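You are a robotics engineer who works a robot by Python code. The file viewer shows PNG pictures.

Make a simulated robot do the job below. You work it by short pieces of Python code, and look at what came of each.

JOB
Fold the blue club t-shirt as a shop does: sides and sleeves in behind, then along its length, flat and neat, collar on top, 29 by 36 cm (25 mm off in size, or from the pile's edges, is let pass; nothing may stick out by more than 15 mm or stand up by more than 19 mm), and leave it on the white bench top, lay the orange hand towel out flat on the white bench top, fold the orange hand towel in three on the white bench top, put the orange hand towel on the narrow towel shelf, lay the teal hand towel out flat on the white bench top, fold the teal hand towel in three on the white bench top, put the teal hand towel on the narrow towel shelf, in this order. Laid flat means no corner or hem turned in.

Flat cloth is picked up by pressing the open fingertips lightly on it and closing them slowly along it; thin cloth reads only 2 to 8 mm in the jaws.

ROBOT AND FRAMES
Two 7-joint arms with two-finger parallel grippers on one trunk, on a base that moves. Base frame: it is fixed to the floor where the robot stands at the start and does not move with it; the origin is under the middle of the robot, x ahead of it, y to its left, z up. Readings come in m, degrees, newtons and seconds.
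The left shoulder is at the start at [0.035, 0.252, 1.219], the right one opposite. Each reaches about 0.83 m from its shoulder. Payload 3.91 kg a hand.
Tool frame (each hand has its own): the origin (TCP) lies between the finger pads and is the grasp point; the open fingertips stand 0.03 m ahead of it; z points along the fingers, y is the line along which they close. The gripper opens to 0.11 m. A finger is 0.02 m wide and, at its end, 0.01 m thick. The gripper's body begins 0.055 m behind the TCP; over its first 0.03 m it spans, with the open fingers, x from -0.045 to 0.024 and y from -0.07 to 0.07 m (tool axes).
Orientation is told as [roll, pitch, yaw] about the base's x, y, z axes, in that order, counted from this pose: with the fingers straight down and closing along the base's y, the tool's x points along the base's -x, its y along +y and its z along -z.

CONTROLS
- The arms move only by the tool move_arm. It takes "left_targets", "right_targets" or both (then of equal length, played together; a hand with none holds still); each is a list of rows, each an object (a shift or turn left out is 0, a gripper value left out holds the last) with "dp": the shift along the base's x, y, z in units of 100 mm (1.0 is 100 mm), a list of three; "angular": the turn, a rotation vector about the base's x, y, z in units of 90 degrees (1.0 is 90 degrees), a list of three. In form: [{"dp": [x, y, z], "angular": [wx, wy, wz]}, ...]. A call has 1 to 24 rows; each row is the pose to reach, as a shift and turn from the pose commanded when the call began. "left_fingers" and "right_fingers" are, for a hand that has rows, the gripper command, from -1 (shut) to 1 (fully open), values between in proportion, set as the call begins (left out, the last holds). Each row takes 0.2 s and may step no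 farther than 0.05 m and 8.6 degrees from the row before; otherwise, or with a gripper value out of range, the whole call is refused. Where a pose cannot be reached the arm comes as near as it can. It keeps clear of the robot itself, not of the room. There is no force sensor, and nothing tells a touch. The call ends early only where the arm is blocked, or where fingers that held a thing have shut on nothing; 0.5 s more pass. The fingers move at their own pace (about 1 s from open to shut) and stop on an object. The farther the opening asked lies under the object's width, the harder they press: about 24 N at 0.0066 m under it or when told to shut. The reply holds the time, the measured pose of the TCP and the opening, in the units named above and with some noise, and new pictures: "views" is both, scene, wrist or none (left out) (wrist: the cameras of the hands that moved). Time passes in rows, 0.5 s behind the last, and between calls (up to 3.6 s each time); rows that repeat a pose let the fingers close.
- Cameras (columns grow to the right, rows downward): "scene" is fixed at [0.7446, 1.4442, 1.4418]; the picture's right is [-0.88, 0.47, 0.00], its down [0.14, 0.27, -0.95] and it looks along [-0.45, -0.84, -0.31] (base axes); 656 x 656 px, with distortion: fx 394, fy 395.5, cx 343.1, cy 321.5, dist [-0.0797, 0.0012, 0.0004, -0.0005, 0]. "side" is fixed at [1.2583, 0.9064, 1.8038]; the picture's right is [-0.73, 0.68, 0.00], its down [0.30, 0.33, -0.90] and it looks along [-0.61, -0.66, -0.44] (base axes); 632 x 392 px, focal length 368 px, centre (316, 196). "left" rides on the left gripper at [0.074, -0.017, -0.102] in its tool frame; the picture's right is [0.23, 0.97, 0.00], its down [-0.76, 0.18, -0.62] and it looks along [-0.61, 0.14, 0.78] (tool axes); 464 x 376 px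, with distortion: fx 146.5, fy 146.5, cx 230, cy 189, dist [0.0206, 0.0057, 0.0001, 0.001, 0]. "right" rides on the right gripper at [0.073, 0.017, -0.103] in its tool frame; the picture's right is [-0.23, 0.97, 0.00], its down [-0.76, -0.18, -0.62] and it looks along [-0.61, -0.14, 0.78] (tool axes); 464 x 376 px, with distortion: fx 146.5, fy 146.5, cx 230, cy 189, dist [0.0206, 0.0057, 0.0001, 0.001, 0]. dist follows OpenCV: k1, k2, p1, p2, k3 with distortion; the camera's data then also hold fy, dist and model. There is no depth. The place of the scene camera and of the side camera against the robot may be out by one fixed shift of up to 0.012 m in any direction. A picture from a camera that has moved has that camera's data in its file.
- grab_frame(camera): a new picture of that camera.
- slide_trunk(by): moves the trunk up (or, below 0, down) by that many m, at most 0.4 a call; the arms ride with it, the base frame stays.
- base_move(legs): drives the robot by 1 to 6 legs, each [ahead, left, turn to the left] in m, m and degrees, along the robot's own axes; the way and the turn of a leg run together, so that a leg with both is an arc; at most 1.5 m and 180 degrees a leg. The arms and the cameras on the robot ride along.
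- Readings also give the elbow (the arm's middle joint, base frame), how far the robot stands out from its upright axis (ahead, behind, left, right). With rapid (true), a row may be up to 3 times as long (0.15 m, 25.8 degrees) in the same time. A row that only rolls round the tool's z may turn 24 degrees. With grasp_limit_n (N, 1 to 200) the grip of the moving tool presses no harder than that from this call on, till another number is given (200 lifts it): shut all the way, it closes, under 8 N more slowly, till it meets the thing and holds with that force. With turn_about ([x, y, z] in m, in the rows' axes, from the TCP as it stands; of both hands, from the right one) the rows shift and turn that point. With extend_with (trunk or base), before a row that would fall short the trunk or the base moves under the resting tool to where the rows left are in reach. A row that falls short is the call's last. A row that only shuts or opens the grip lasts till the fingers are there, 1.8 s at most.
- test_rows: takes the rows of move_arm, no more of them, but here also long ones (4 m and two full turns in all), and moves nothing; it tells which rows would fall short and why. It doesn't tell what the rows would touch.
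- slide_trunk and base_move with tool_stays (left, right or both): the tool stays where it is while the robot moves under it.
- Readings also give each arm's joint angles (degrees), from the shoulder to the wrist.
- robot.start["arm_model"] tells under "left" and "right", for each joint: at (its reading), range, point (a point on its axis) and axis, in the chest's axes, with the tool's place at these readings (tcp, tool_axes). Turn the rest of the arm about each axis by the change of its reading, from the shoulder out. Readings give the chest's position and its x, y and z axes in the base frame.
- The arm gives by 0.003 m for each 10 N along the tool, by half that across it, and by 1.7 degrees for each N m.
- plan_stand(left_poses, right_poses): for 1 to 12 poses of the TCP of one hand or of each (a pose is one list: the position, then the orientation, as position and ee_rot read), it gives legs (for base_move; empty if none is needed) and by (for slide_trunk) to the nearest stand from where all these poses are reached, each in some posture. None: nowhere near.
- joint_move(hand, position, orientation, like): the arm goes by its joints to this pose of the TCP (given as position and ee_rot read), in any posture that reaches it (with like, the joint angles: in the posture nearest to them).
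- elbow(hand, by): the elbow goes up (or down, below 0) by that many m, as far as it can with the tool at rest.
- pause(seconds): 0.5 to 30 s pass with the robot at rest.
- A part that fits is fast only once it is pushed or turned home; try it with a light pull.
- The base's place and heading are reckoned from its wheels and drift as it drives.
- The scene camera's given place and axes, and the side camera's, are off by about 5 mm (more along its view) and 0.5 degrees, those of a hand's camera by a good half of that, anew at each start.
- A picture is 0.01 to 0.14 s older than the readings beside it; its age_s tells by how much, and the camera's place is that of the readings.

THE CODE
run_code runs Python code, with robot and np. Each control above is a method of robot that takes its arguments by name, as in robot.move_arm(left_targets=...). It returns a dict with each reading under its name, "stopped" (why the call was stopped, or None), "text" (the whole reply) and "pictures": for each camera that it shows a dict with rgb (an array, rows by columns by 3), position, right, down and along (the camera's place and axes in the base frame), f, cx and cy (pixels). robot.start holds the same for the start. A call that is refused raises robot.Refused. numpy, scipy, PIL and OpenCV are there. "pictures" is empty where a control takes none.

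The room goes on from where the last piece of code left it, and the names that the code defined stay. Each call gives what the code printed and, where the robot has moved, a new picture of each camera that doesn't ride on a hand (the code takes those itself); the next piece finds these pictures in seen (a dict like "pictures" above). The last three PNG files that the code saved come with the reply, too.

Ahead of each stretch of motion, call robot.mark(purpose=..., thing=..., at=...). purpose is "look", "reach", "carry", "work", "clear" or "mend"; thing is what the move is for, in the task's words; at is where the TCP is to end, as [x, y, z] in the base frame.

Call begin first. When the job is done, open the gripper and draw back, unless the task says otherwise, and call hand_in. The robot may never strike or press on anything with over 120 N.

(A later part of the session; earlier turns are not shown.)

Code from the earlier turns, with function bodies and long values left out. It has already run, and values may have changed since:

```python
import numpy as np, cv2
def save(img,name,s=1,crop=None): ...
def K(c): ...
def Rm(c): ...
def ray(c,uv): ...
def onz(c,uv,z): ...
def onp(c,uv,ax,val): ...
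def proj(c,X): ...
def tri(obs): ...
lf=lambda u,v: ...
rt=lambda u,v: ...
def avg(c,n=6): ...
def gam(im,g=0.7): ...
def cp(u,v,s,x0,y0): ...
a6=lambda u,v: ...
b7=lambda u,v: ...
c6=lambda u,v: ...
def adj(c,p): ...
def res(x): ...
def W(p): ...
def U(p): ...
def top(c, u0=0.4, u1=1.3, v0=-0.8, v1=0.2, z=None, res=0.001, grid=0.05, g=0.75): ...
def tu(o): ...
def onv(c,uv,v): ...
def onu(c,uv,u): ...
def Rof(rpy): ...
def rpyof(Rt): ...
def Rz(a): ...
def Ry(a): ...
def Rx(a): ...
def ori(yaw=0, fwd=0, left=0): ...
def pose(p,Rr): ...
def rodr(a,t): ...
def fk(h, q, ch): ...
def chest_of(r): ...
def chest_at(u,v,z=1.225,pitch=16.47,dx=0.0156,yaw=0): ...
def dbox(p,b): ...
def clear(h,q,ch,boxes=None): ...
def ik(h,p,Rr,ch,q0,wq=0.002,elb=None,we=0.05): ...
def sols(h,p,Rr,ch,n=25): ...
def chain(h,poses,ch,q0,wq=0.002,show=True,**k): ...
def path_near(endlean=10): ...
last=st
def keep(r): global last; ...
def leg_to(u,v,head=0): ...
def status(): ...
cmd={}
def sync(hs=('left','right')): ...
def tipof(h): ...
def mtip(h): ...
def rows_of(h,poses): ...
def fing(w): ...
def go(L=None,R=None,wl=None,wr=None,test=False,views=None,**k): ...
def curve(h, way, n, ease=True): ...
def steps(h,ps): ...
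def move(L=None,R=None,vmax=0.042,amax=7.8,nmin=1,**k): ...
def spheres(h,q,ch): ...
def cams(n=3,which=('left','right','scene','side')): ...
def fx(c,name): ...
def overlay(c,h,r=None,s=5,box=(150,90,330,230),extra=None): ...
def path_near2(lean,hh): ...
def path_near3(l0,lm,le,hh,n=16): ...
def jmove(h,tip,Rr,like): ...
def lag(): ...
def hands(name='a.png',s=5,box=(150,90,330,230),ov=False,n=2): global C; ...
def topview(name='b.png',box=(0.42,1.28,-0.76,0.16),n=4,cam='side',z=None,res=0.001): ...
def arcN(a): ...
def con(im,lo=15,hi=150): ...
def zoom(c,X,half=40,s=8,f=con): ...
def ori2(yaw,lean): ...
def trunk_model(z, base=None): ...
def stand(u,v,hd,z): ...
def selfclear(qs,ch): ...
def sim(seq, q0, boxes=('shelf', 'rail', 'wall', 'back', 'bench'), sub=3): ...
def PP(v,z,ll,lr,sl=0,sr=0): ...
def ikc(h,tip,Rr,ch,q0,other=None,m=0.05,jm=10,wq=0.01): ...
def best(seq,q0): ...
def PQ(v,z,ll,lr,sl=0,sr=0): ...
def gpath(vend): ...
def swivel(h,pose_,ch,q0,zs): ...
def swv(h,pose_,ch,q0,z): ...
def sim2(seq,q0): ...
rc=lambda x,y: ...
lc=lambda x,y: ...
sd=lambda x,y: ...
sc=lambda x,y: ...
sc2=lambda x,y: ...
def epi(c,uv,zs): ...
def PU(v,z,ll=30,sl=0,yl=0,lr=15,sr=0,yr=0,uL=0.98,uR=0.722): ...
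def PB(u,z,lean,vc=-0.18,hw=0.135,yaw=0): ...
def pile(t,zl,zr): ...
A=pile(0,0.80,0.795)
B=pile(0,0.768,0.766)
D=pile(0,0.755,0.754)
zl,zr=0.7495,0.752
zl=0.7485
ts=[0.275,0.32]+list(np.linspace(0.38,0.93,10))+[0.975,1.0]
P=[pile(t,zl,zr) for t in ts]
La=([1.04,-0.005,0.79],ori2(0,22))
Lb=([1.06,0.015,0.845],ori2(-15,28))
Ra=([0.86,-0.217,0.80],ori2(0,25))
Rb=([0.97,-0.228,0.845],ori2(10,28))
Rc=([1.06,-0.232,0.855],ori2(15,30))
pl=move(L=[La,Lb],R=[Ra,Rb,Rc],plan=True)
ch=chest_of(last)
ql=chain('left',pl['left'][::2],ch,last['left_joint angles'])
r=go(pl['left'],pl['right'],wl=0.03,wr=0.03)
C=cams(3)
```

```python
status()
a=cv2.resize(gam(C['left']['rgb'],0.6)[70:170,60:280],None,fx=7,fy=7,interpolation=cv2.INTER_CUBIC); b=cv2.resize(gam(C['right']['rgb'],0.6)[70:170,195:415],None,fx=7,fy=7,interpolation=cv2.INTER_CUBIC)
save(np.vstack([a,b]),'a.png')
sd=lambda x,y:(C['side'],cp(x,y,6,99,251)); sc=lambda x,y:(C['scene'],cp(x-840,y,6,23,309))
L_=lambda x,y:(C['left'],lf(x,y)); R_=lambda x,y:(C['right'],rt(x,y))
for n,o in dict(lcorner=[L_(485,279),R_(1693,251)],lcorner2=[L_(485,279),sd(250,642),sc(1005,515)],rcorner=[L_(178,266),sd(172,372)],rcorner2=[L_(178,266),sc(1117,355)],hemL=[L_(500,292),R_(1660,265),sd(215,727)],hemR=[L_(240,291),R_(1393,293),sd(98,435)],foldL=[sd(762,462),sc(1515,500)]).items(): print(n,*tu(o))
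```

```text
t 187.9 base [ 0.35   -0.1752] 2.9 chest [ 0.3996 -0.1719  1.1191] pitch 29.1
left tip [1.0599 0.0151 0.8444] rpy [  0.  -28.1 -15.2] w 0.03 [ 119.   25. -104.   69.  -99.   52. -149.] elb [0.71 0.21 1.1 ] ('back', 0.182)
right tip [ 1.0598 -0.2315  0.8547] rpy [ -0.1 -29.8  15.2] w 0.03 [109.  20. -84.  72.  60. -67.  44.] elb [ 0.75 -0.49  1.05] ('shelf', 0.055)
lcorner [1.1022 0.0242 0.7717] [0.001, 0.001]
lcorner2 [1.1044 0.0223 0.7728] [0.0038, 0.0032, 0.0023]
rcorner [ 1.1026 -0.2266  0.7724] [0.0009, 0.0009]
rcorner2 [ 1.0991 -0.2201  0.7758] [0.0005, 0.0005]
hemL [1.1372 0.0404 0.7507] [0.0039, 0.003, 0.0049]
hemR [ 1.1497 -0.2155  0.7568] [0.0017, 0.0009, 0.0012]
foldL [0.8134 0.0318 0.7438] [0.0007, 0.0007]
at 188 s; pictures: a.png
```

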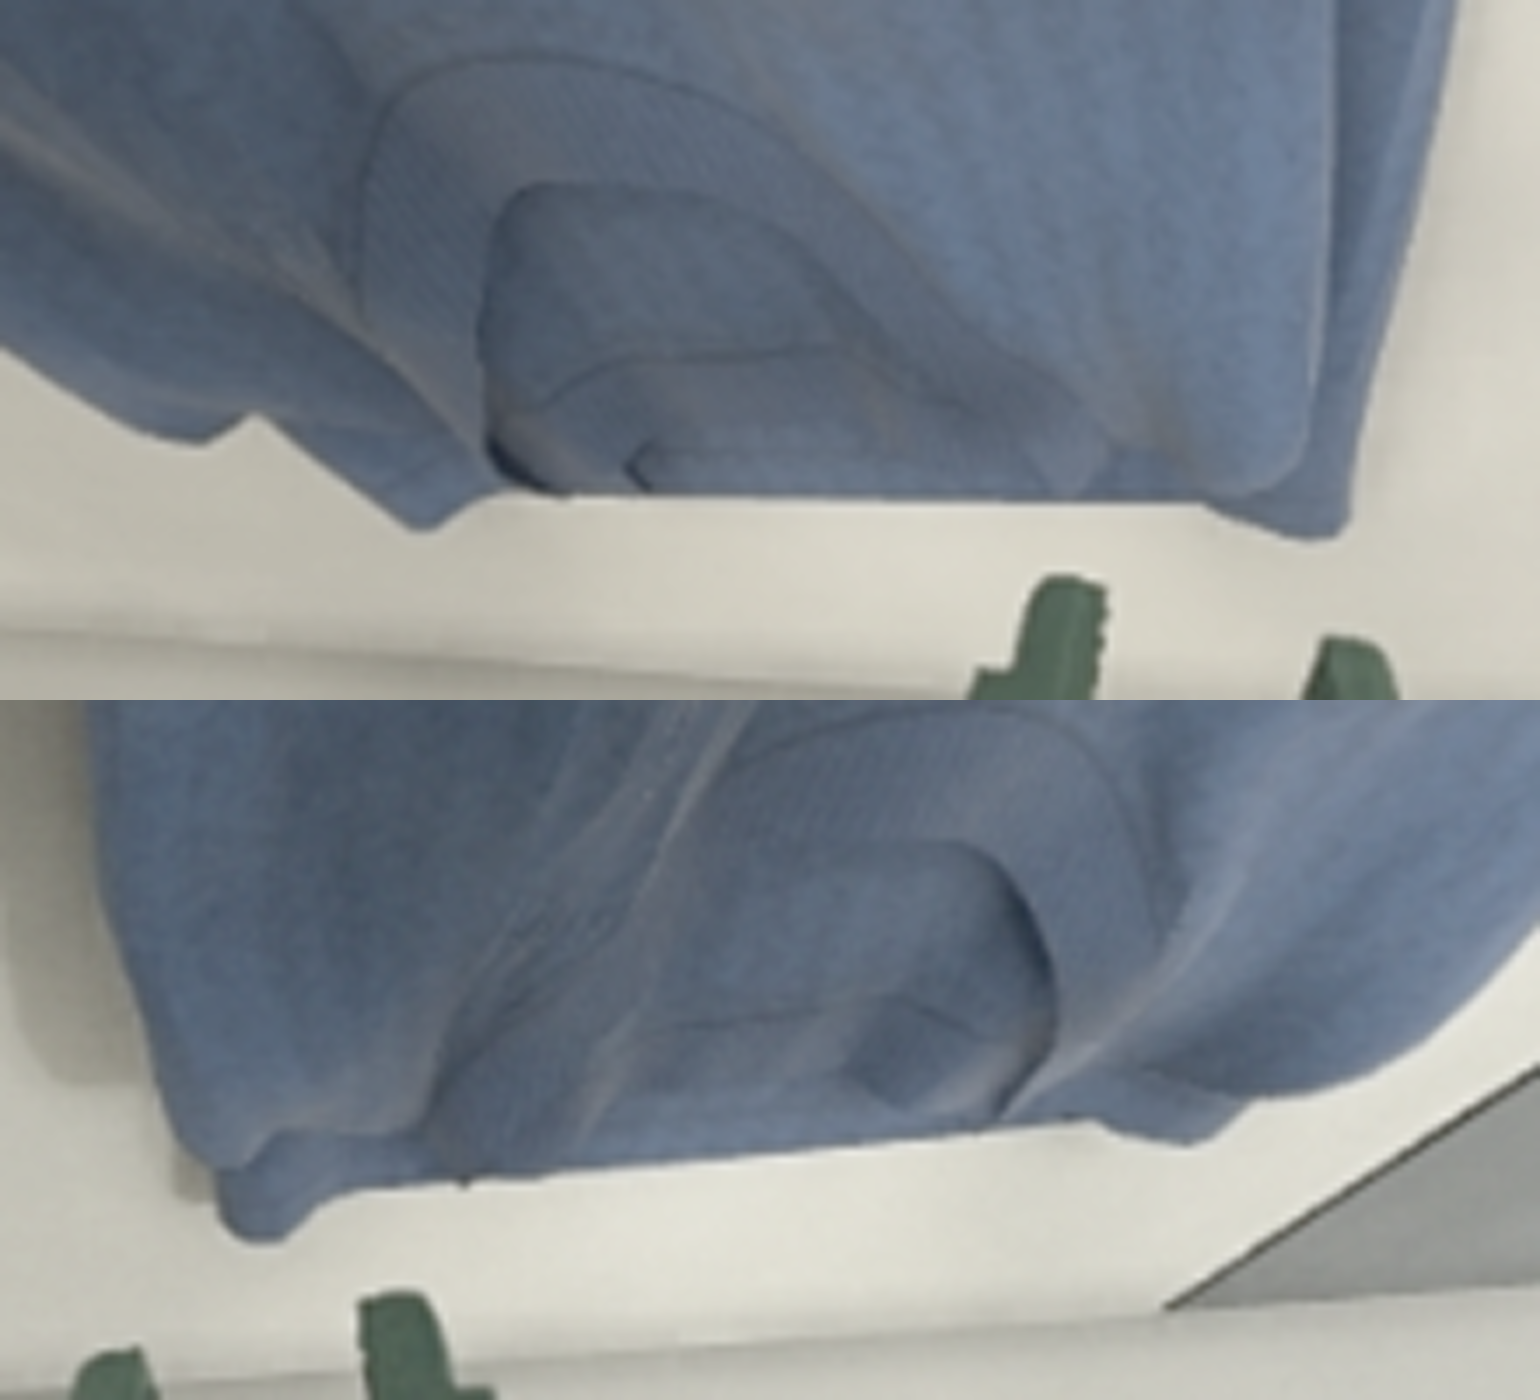

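```python
for z in(0.757,0.765):
    print(z,'L',[U(onz(C['left'],cp(x,y,7,60,70),z)).round(3) for x,y in((1305,440),(1325,300),(1335,100))])
    print(z,'R',[U(onz(C['right'],cp(x,y-700,7,195,70),z)).round(3) for x,y in((185,1140),(150,1050),(105,870),(95,720))])
q0={h:last[h+'_joint angles'] for h in('left','right')}
def PB(u,z,lean,vl=0.02,vr=-0.23,yl=0,yr=0,du=0.0): return ([u,vl,z],ori2(yl,lean)),([u+du,vr,z+0.002],ori2(yr,lean))
L0=(mtip('left'),cmd['left'][1]); R0_=(mtip('right'),cmd['right'][1])
SBl=(0.35,-0.1751,2.9,1.119); SN=(0.17,-0.08,0,1.119); SN2=(0.17,-0.08,0,1.22)
q=sim2([(SBl,L0,R0_),(SBl,*PB(1.078,0.762,33)),(SBl,*PB(1.03,0.86,33)),(SBl,*PB(0.93,0.92,35)),(SBl,*PB(0.93,0.92,35),{'right':0.9}),(SBl,*PB(0.88,0.93,35)),(SN,*PB(0.88,0.93,35)),(SN,*PB(0.75,0.92,28)),(SN,*PB(0.62,0.85,15)),(SN,*PB(0.52,0.76,5))],q0)
```

```text
0.757 L [array([1.102, 0.029, 0.757]), array([1.068, 0.031, 0.757]), array([1.033, 0.031, 0.757])]
0.757 R [array([ 1.114, -0.235,  0.757]), array([ 1.089, -0.242,  0.757]), array([ 1.052, -0.249,  0.757]), array([ 1.029, -0.249,  0.757])]
0.765 L [array([1.094, 0.029, 0.765]), array([1.061, 0.031, 0.765]), array([1.028, 0.031, 0.765])]
0.765 R [array([ 1.106, -0.236,  0.765]), array([ 1.082, -0.243,  0.765]), array([ 1.046, -0.249,  0.765]), array([ 1.025, -0.249,  0.765])]
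(0.35, -0.175, 2.9, 1.119) [1.06  0.015 0.844] {}
       l [ 119   25 -104   69  -99   52 -149] e0.000 [0.71 0.21 1.1 ] r [108  20 -84  72  60 -67  44] e0.000 [ 0.75 -0.49  1.05]
(0.35, -0.175, 2.9, 1.119) [1.078 0.02  0.762] {}
       l [ 111   19 -108   61 -115   46 -124] e0.000 [0.72 0.18 1.06] r [101  12 -88  59  47 -61  61] e0.000 [ 0.75 -0.45  1.01]
(0.35, -0.175, 2.9, 1.119) [1.03 0.02 0.86] {}
       l [ 122   29 -107   84 -116   57 -116] e0.000 [0.7  0.23 1.12] r [108  20 -85  82  50 -76  68] e0.000 [ 0.75 -0.49  1.05]
(0.35, -0.175, 2.9, 1.119) [0.93 0.02 0.92] {}
       l [ 130   41 -106  113 -120   68 -102] e0.000 [0.66 0.29 1.16] r [111  27 -83 109  50 -91  82] e0.000 [ 0.74 -0.53  1.08]
(0.35, -0.175, 2.9, 1.119) [0.93 0.02 0.92] {}
       l [ 130   41 -106  113 -120   68 -102] e0.000 [0.66 0.29 1.16] r [  78   11  -43  109   18 -113   50] e0.000 [ 0.7  -0.45  0.91]
(0.35, -0.175, 2.9, 1.119) [0.88 0.02 0.93] {}
       l [ 132   44 -105  124 -121   73  -97] e0.000 [0.65 0.3  1.16] r [  90   21  -59  119   35 -113   72] e0.000 [ 0.72 -0.5   0.97]
(0.17, -0.08, 0, 1.119) [0.88 0.02 0.93] {}
       l [ 126   20 -102   77 -112   65 -115] e0.000 [0.56 0.26 1.15] r [ 98  21 -56  80  39 -87  44] e0.000 [ 0.54 -0.43  1.01]
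(0.17, -0.08, 0, 1.119) [0.75 0.02 0.92] {}
       l [ 129   29 -103  105 -111   75  -99] e0.000 [0.54 0.31 1.16] r [  91   29  -54  109   46 -104   58] e0.000 [ 0.51 -0.47  0.99]
(0.17, -0.08, 0, 1.119) [0.62 0.02 0.85] {}
       l [ 124   31 -105  122 -108   78  -86] e0.000 [0.54 0.32 1.13] r [  79   34  -54  126   53 -112   70] e0.000 [ 0.47 -0.5   0.94]
(0.17, -0.08, 0, 1.119) [0.52 0.02 0.76] {'rrail': 0.024}
       l [ 113   30 -112  129 -114   75  -76] e0.000 [0.54 0.31 1.07] r [  65   38  -61  133   49 -108   76] e0.000 [ 0.42 -0.51  0.9 ]
at 188 s; pictures: none, as the robot has not moved
```

```python
robot.mark(purpose='mend',thing='blue club t-shirt (open the length fold to lay the sleeves flat and fold longer)',at=list(W([1.06,-0.106,0.79])))
A=PB(1.076,0.80,33,0.017,-0.229,-5,5); B=PB(1.08,0.7615,33,0.017,-0.229,-3,3)
r=move(L=[A[0],B[0]],R=[A[1],B[1]],wl=0.052,wr=0.052,vmax=0.03); lag()
hands('a.png',s=4,box=(140,70,340,230))
```

```text
l cmd [1.08   0.017  0.7615] meas [1.0808 0.0182 0.7611] w 0.0522 | r cmd [ 1.08   -0.229   0.7635] meas [ 1.0799 -0.229   0.763 ] w 0.0518
at 192 s; pictures: scene, side, a.png
```

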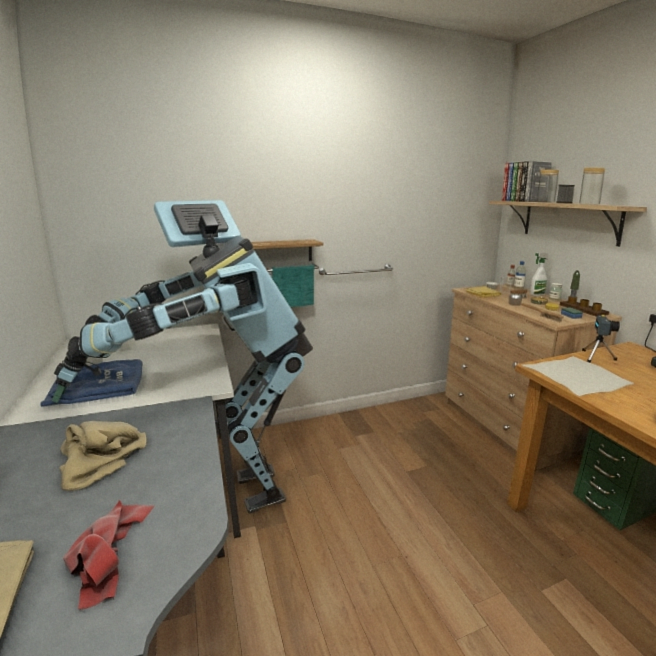

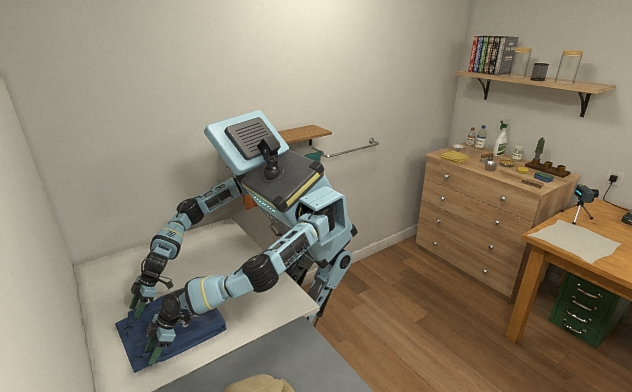

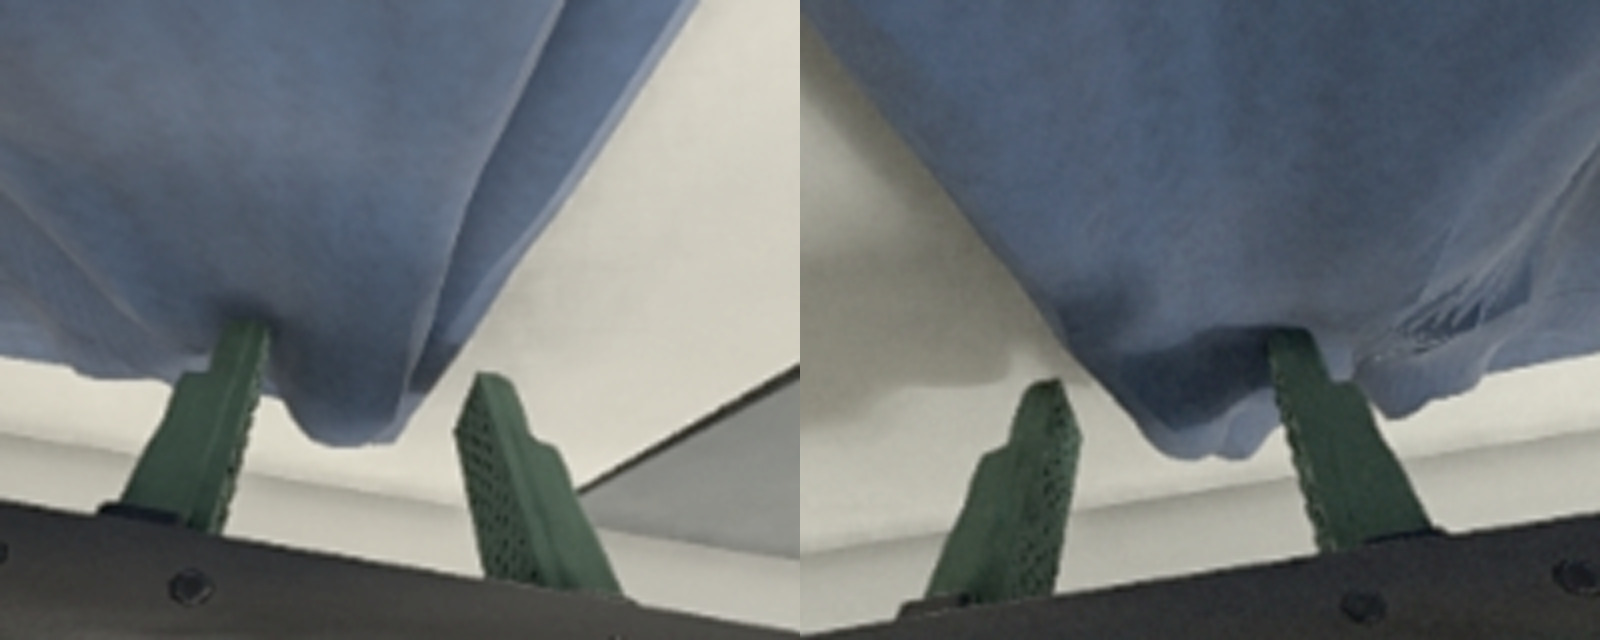

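```python
A=PB(1.08,0.758,33,0.012,-0.225,-3,3)
r=go([A[0]],[A[1]],wl=0.032,wr=0.034)
A=PB(1.08,0.758,33,0.007,-0.22,-3,3)
r=go([A[0]],[A[1]],wl=0.016,wr=0.017); lag()
hands('a.png',s=4,box=(140,70,340,230))
r=go([A[0]],[A[1]],wl=0.0,wr=0.0); lag()
B=PB(1.066,0.80,33,0.011,-0.226,-3,3)
r=move(L=[B[0]],R=[B[1]],vmax=0.025); lag()
hands('b.png',s=4,box=(140,70,340,230))
C=cams(2,('side','scene'))
save(np.hstack([zoom(C['side'],[0.98,-0.1,0.76],half=70,s=6),zoom(C['scene'],[0.98,-0.1,0.76],half=70,s=6)]),'c.png')
```

```text
l cmd [1.08  0.007 0.758] meas [1.0795 0.0078 0.758 ] w 0.0155 | r cmd [ 1.08 -0.22  0.76] meas [ 1.0793 -0.22    0.7595] w 0.0170
l cmd [1.08  0.007 0.758] meas [1.0794 0.0078 0.7582] w 0.0063 | r cmd [ 1.08 -0.22  0.76] meas [ 1.0797 -0.2195  0.7593] w 0.0067
l cmd [1.066 0.011 0.8  ] meas [1.0656 0.0115 0.7999] w 0.0063 | r cmd [ 1.066 -0.226  0.802] meas [ 1.0655 -0.2256  0.8011] w 0.0067
crop 99 251 6
crop 23 309 6
at 208 s; pictures: scene, side, a.png, b.png, c.png
```

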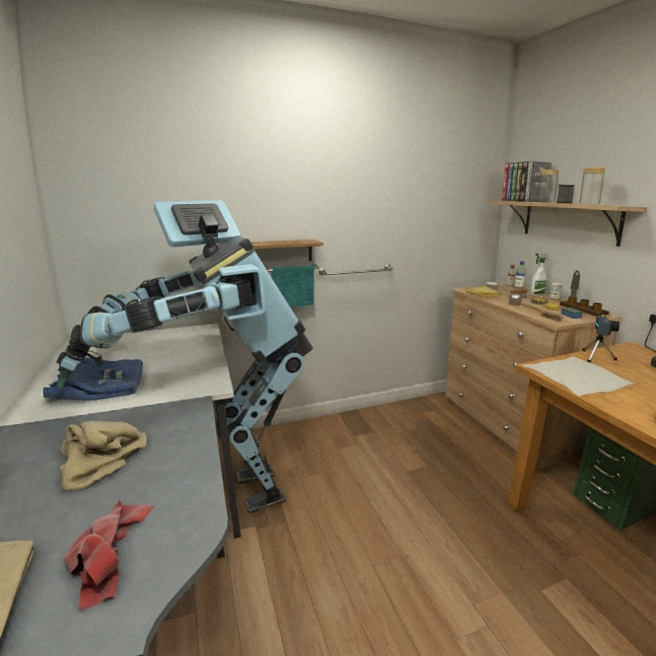

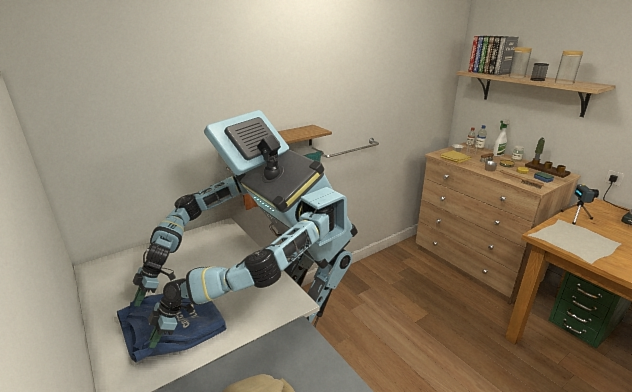

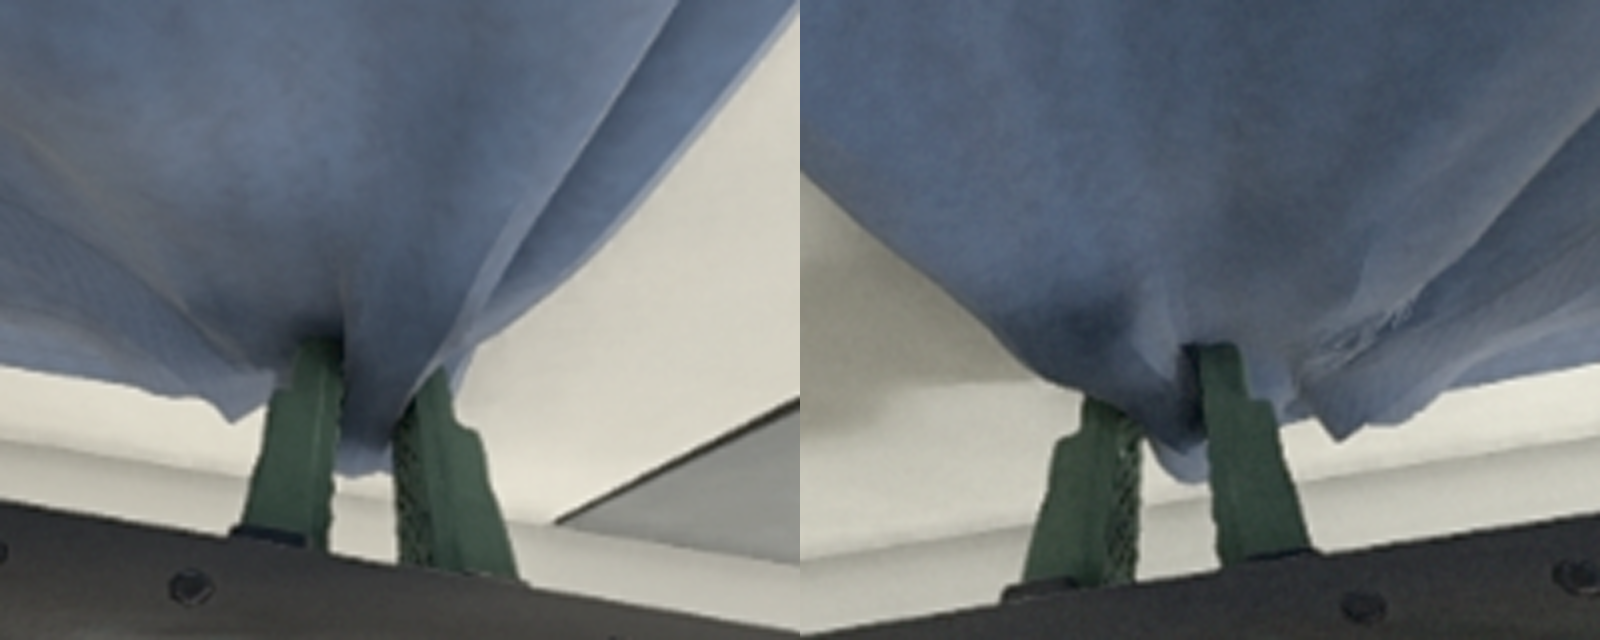

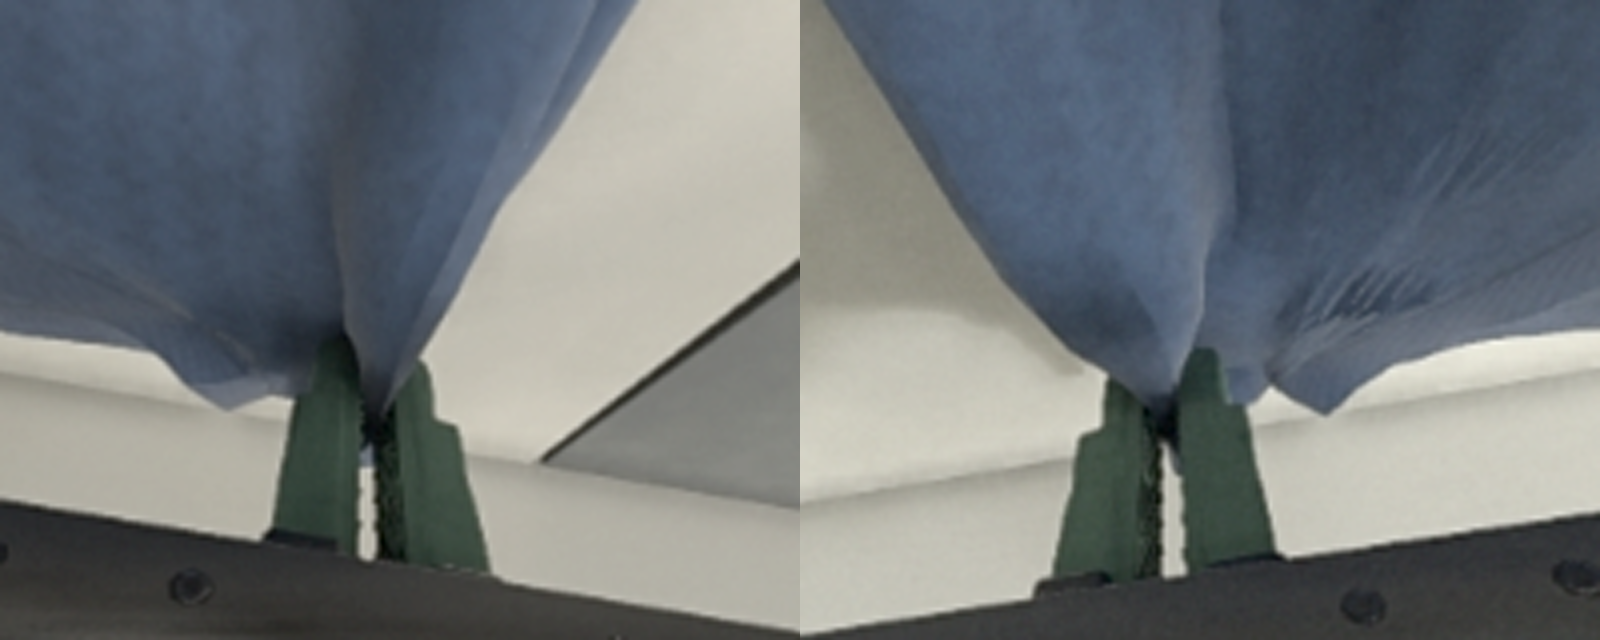

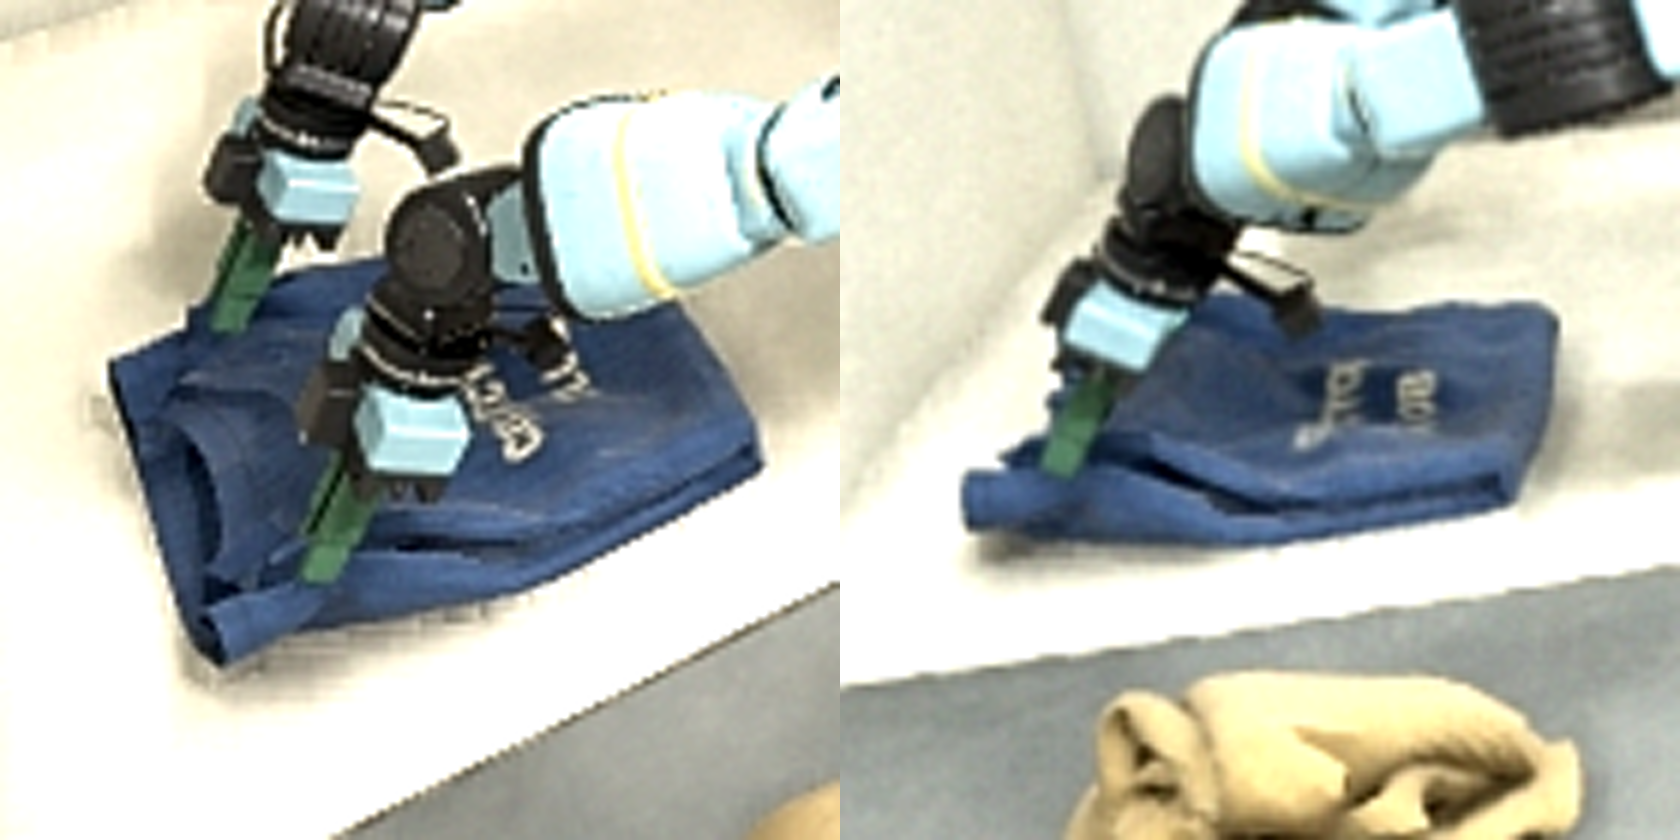

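```python
status()
assert abs(mtip('left')[2]-0.80)<0.004
robot.mark(purpose='mend',thing='blue club t-shirt (let the lower half go, grip only the top half)',at=list(W([1.06,-0.106,0.79])))
A=PB(1.082,0.763,33,0.016,-0.229,-3,3)
r=move(L=[A[0]],R=[A[1]],vmax=0.025)
r=go([A[0]],[A[1]],wl=0.04,wr=0.04)
B=PB(1.078,0.80,33,0.016,-0.229,-3,3)
r=move(L=[B[0]],R=[B[1]],vmax=0.025); lag()
hands('b.png',s=4,box=(140,70,340,230),n=3)
C.update(cams(3,('side','scene')))
save(np.hstack([zoom(C['side'],[1.03,-0.1,0.76],half=52,s=8),zoom(C['scene'],[1.03,-0.1,0.76],half=52,s=8)]),'c.png')
```

```text
t 207.5 base [ 0.35   -0.1752] 2.9 chest [ 0.3997 -0.1718  1.1194] pitch 29.1
left tip [1.0656 0.0115 0.7999] rpy [  0.2 -33.1  -3.2] w 0.0063 [ 115.   23. -107.   70. -115.   49. -124.] elb [0.71 0.2  1.08] ('back', 0.195)
right tip [ 1.0655 -0.2256  0.8011] rpy [  0.1 -33.1   3.4] w 0.0067 [103.  16. -86.  69.  48. -65.  60.] elb [ 0.75 -0.47  1.02] ('shelf', 0.055)
l cmd [1.078 0.016 0.8  ] meas [1.0781 0.0163 0.7999] w 0.0403 | r cmd [ 1.078 -0.229  0.802] meas [ 1.0776 -0.2292  0.8011] w 0.0400
crop 103 275 8
crop 28 329 8
at 212 s; pictures: scene, side, b.png, c.png
```

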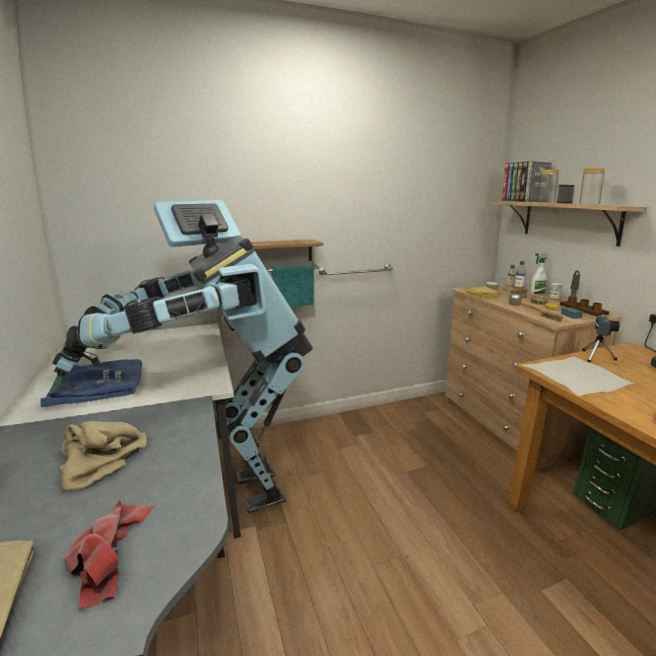

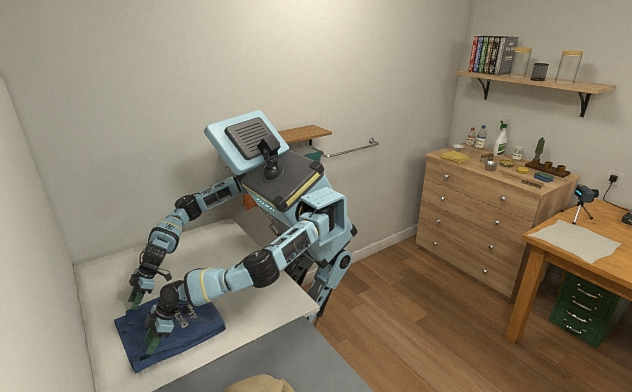

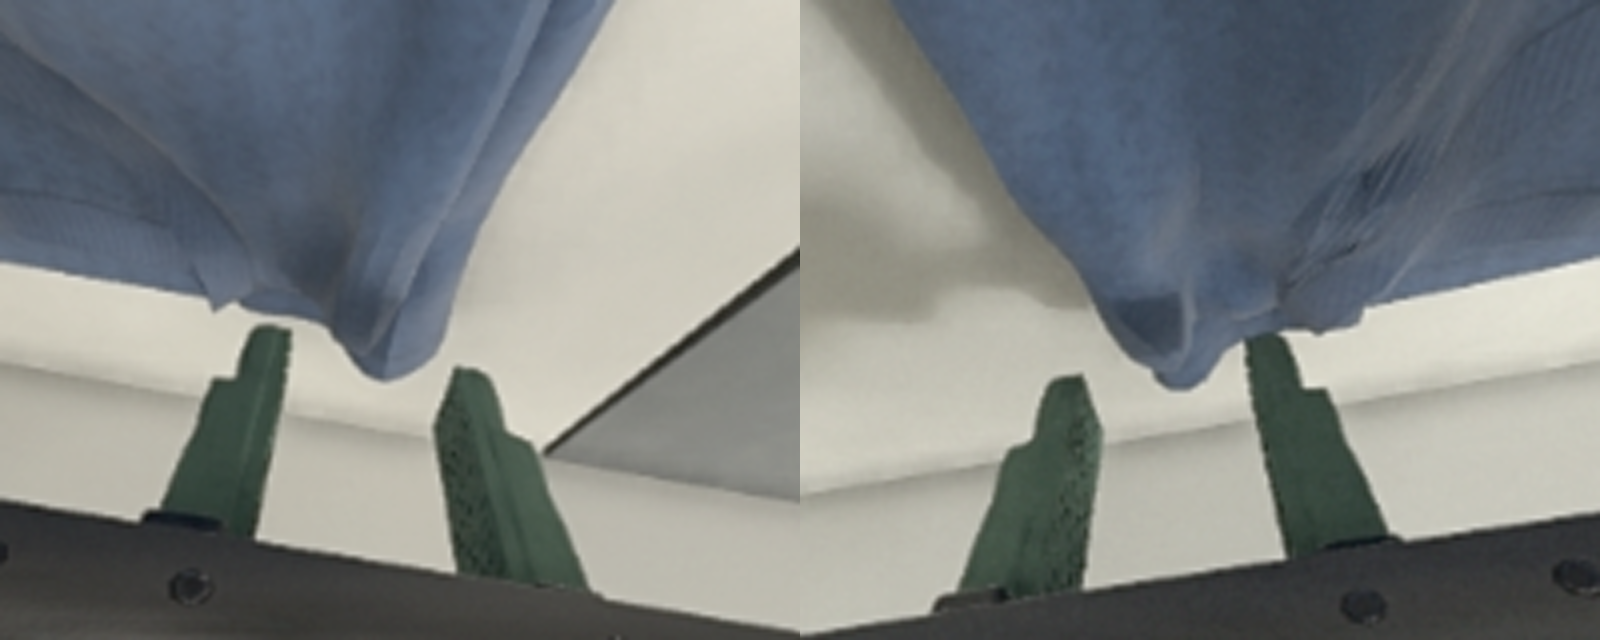

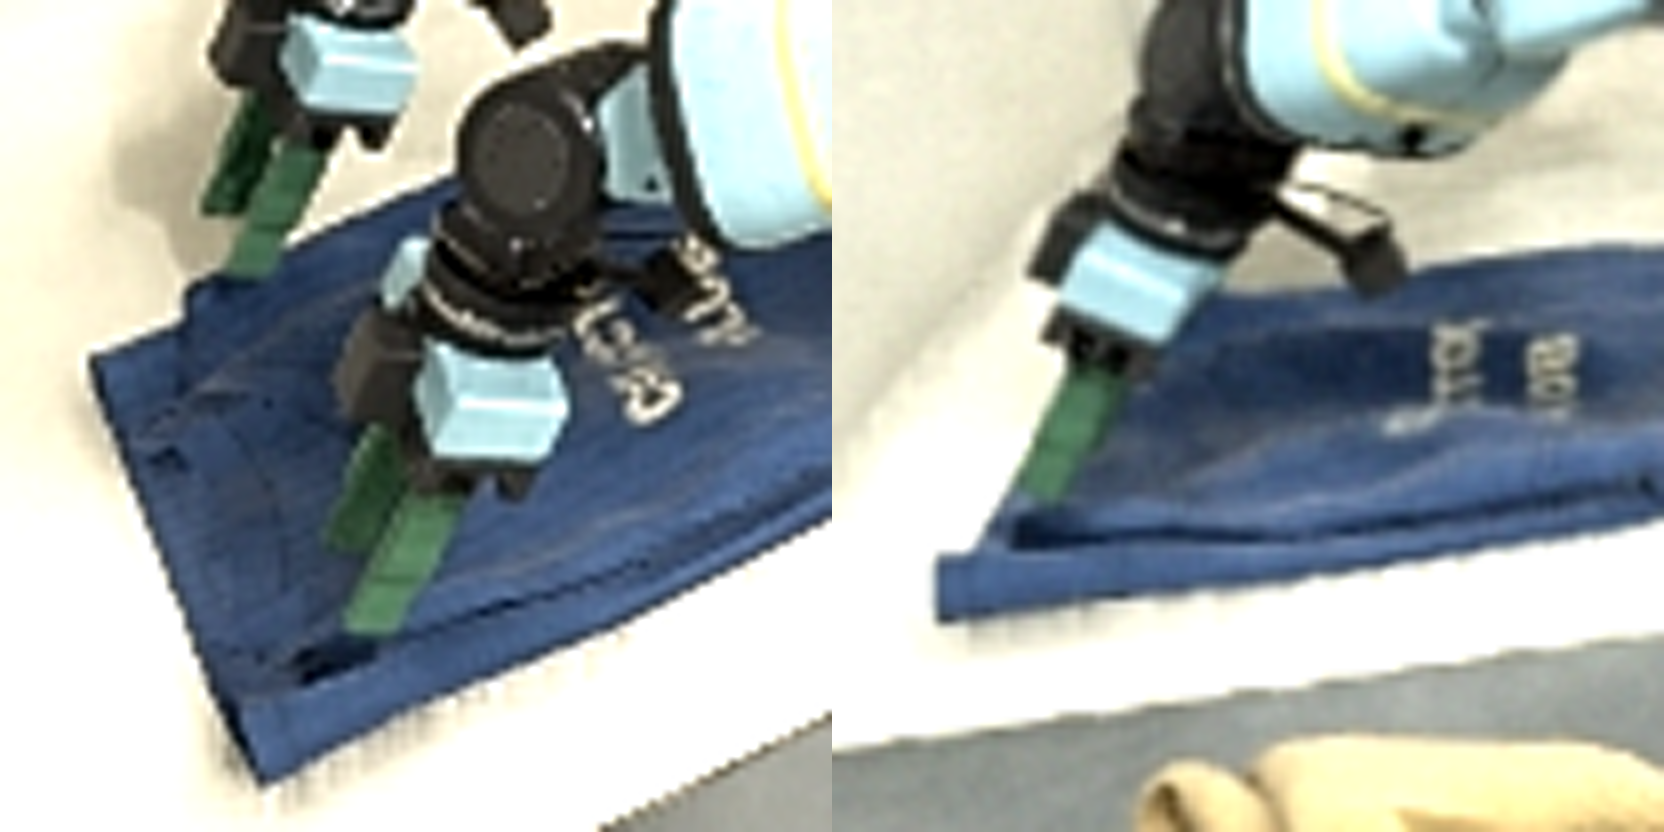

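```python
lc=lambda x,y:(C['left'],cp(x,y,4,140,70)); rc=lambda x,y:(C['right'],cp(x-800,y,4,140,70))
sd=lambda x,y:(C['side'],cp(x,y,8,103,275)); sc=lambda x,y:(C['scene'],cp(x-832,y,8,28,329))
for n,o in dict(lridge=[lc(375,345),sc(1015,512)],lridge2=[lc(375,345),sd(292,660)],lridge3=[sc(1015,512),sd(292,660)],lhemtop=[lc(390,378),sc(938,555),sd(232,708)],lhembot=[sc(938,622),sd(265,785)],rridge=[rc(1178,365),sd(186,290)],rhem=[rc(1180,388),sd(90,357)]).items(): print(n,*tu(o))
print('lower tube top along edge',[U(onv(*sc(x,y),0.035)).round(3) for x,y in((1030,553),(1100,545),(1200,540))])
print('upper ridge top',[U(onv(*sc(x,y),0.018)).round(3) for x,y in((1020,510),(1100,503),(1200,498))])
save(np.hstack([gam(C['left']['rgb']),gam(C['right']['rgb'])]),'b.png',2)
```

```text
lridge [1.0996 0.0205 0.7786] [0.0031, 0.0031]
lridge2 [1.1089 0.0199 0.7722] [0.0032, 0.0032]
lridge3 [1.1071 0.015  0.7758] [0.0045, 0.0045]
lhemtop [1.134  0.0288 0.7693] [0.0036, 0.0004, 0.0039]
lhembot [1.133  0.0482 0.7455] [0.0004, 0.0004]
rridge [ 1.1048 -0.2293  0.7806] [0.0012, 0.0012]
rhem [ 1.1508 -0.2313  0.7634] [0.0, 0.0]
lower tube top along edge [array([1.079, 0.183, 0.767]), array([1.05 , 0.179, 0.766]), array([1.009, 0.174, 0.762])]
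upper ridge top [array([1.087, 0.167, 0.781]), array([1.054, 0.163, 0.779]), array([1.012, 0.157, 0.776])]
at 212 s; pictures: b.png
```

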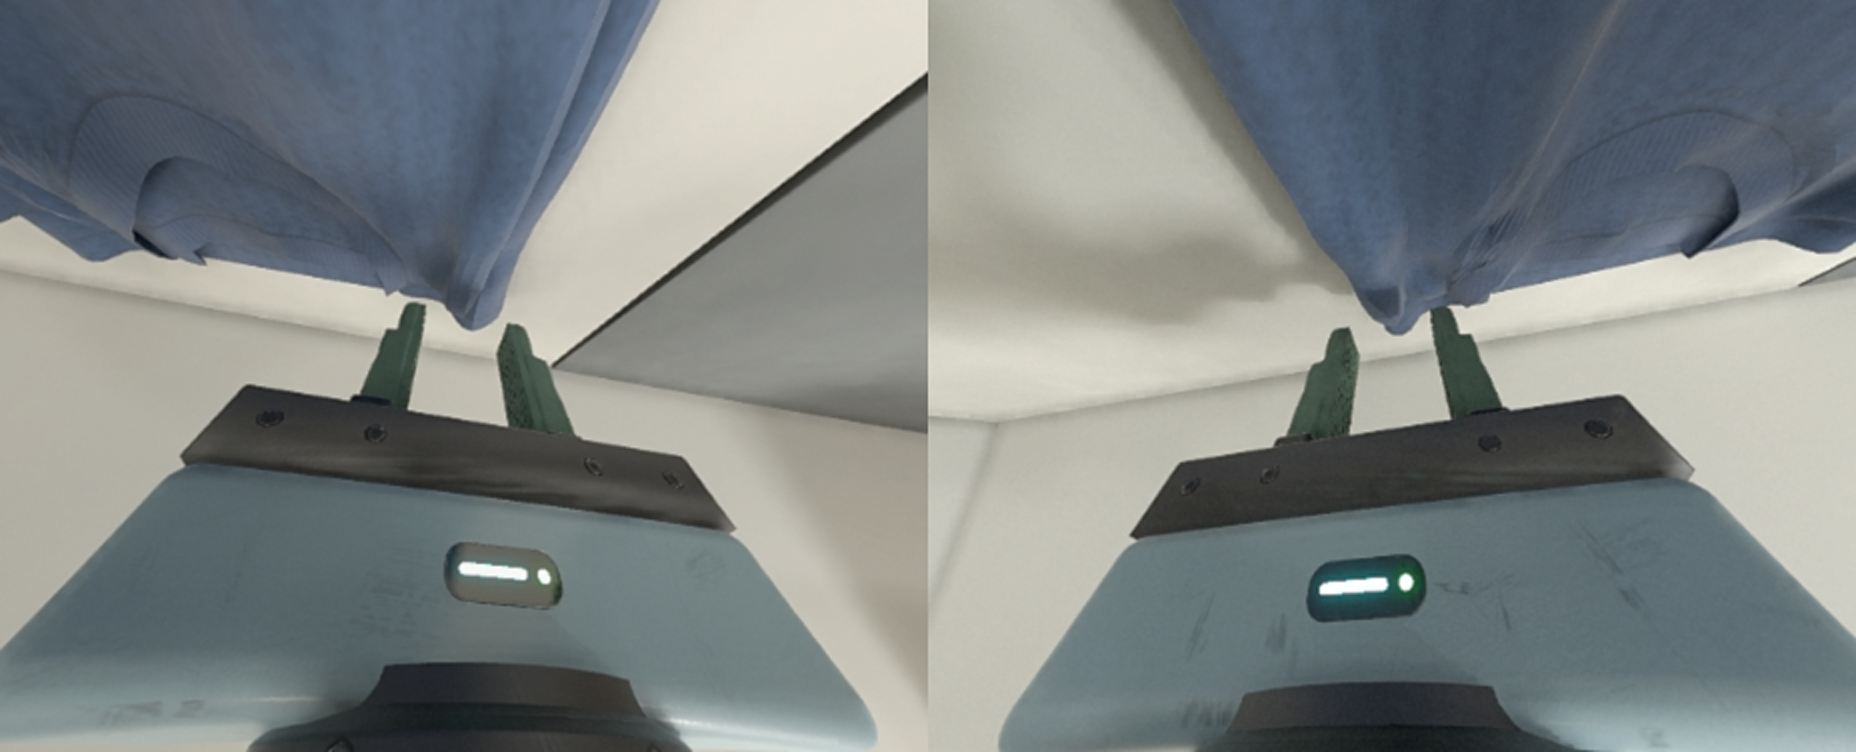

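```python
print('L upper outer',[U(onz(*lc(x,y),0.773)).round(3) for x,y in((385,340),(410,290),(440,230),(480,150))])
print('L upper inner',[U(onz(*lc(x,y),0.765)).round(3) for x,y in((345,320),(350,260),(360,200))])
print('L lower outer',[U(onz(*lc(x,y),0.755)).round(3) for x,y in((445,340),(460,280),(490,220))])
print('R upper outer',[U(onz(*rc(x,y),0.77)).round(3) for x,y in((1130,350),(1090,300),(1050,245))])
print('R upper crest',[U(onz(*rc(x,y),0.778)).round(3) for x,y in((1185,355),(1188,300),(1165,250))])
```

```text
L upper outer [array([1.099, 0.024, 0.773]), array([1.073, 0.026, 0.773]), array([1.05 , 0.028, 0.773]), array([1.027, 0.03 , 0.773])]
L upper inner [array([1.105, 0.011, 0.765]), array([1.076, 0.009, 0.765]), array([1.054, 0.009, 0.765])]
L lower outer [array([1.12 , 0.048, 0.755]), array([1.087, 0.043, 0.755]), array([1.062, 0.043, 0.755])]
R upper outer [array([ 1.106, -0.243,  0.77 ]), array([ 1.078, -0.249,  0.77 ]), array([ 1.055, -0.252,  0.77 ])]
R upper crest [array([ 1.102, -0.226,  0.778]), array([ 1.075, -0.222,  0.778]), array([ 1.055, -0.225,  0.778])]
at 212 s; pictures: none, as the robot has not moved
```

```python
def LR(l,r,lean=33): return [(l,ori2(-3,lean))],[(r,ori2(3,lean))]
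L1,R1=LR([1.083,0.014,0.785],[1.085,-0.232,0.787]); L2,R2=LR([1.085,0.013,0.7675],[1.087,-0.232,0.772])
r=go(L1+L2,R1+R2,wl=0.032,wr=0.044)
hands('a.png',s=4,box=(140,70,340,230))
r=go(*LR([1.085,0.020,0.7675],[1.087,-0.231,0.772]),wl=0.015,wr=0.02)
r=go(*LR([1.085,0.022,0.7675],[1.087,-0.231,0.772]),wl=0.0,wr=0.0); lag()
L1,R1=LR([1.07,0.02,0.81],[1.072,-0.231,0.813])
r=move(L=L1,R=R1,vmax=0.025); lag()
hands('b.png',s=4,box=(140,70,340,230))
C.update(cams(2,('side','scene')))
save(np.hstack([zoom(C['side'],[1.03,-0.1,0.76],half=52,s=8),zoom(C['scene'],[1.03,-0.1,0.76],half=52,s=8)]),'c.png')
```

```text
l cmd [1.085  0.022  0.7675] meas [1.0855 0.0223 0.7671] w 0.0056 | r cmd [ 1.087 -0.231  0.772] meas [ 1.0863 -0.2305  0.7713] w 0.0052
l cmd [1.07 0.02 0.81] meas [1.0699 0.0207 0.81  ] w 0.0041 | r cmd [ 1.072 -0.231  0.813] meas [ 1.0715 -0.231   0.8118] w 0.0044
crop 103 275 8
crop 28 329 8
at 217 s; pictures: scene, side, a.png, b.png, c.png
```

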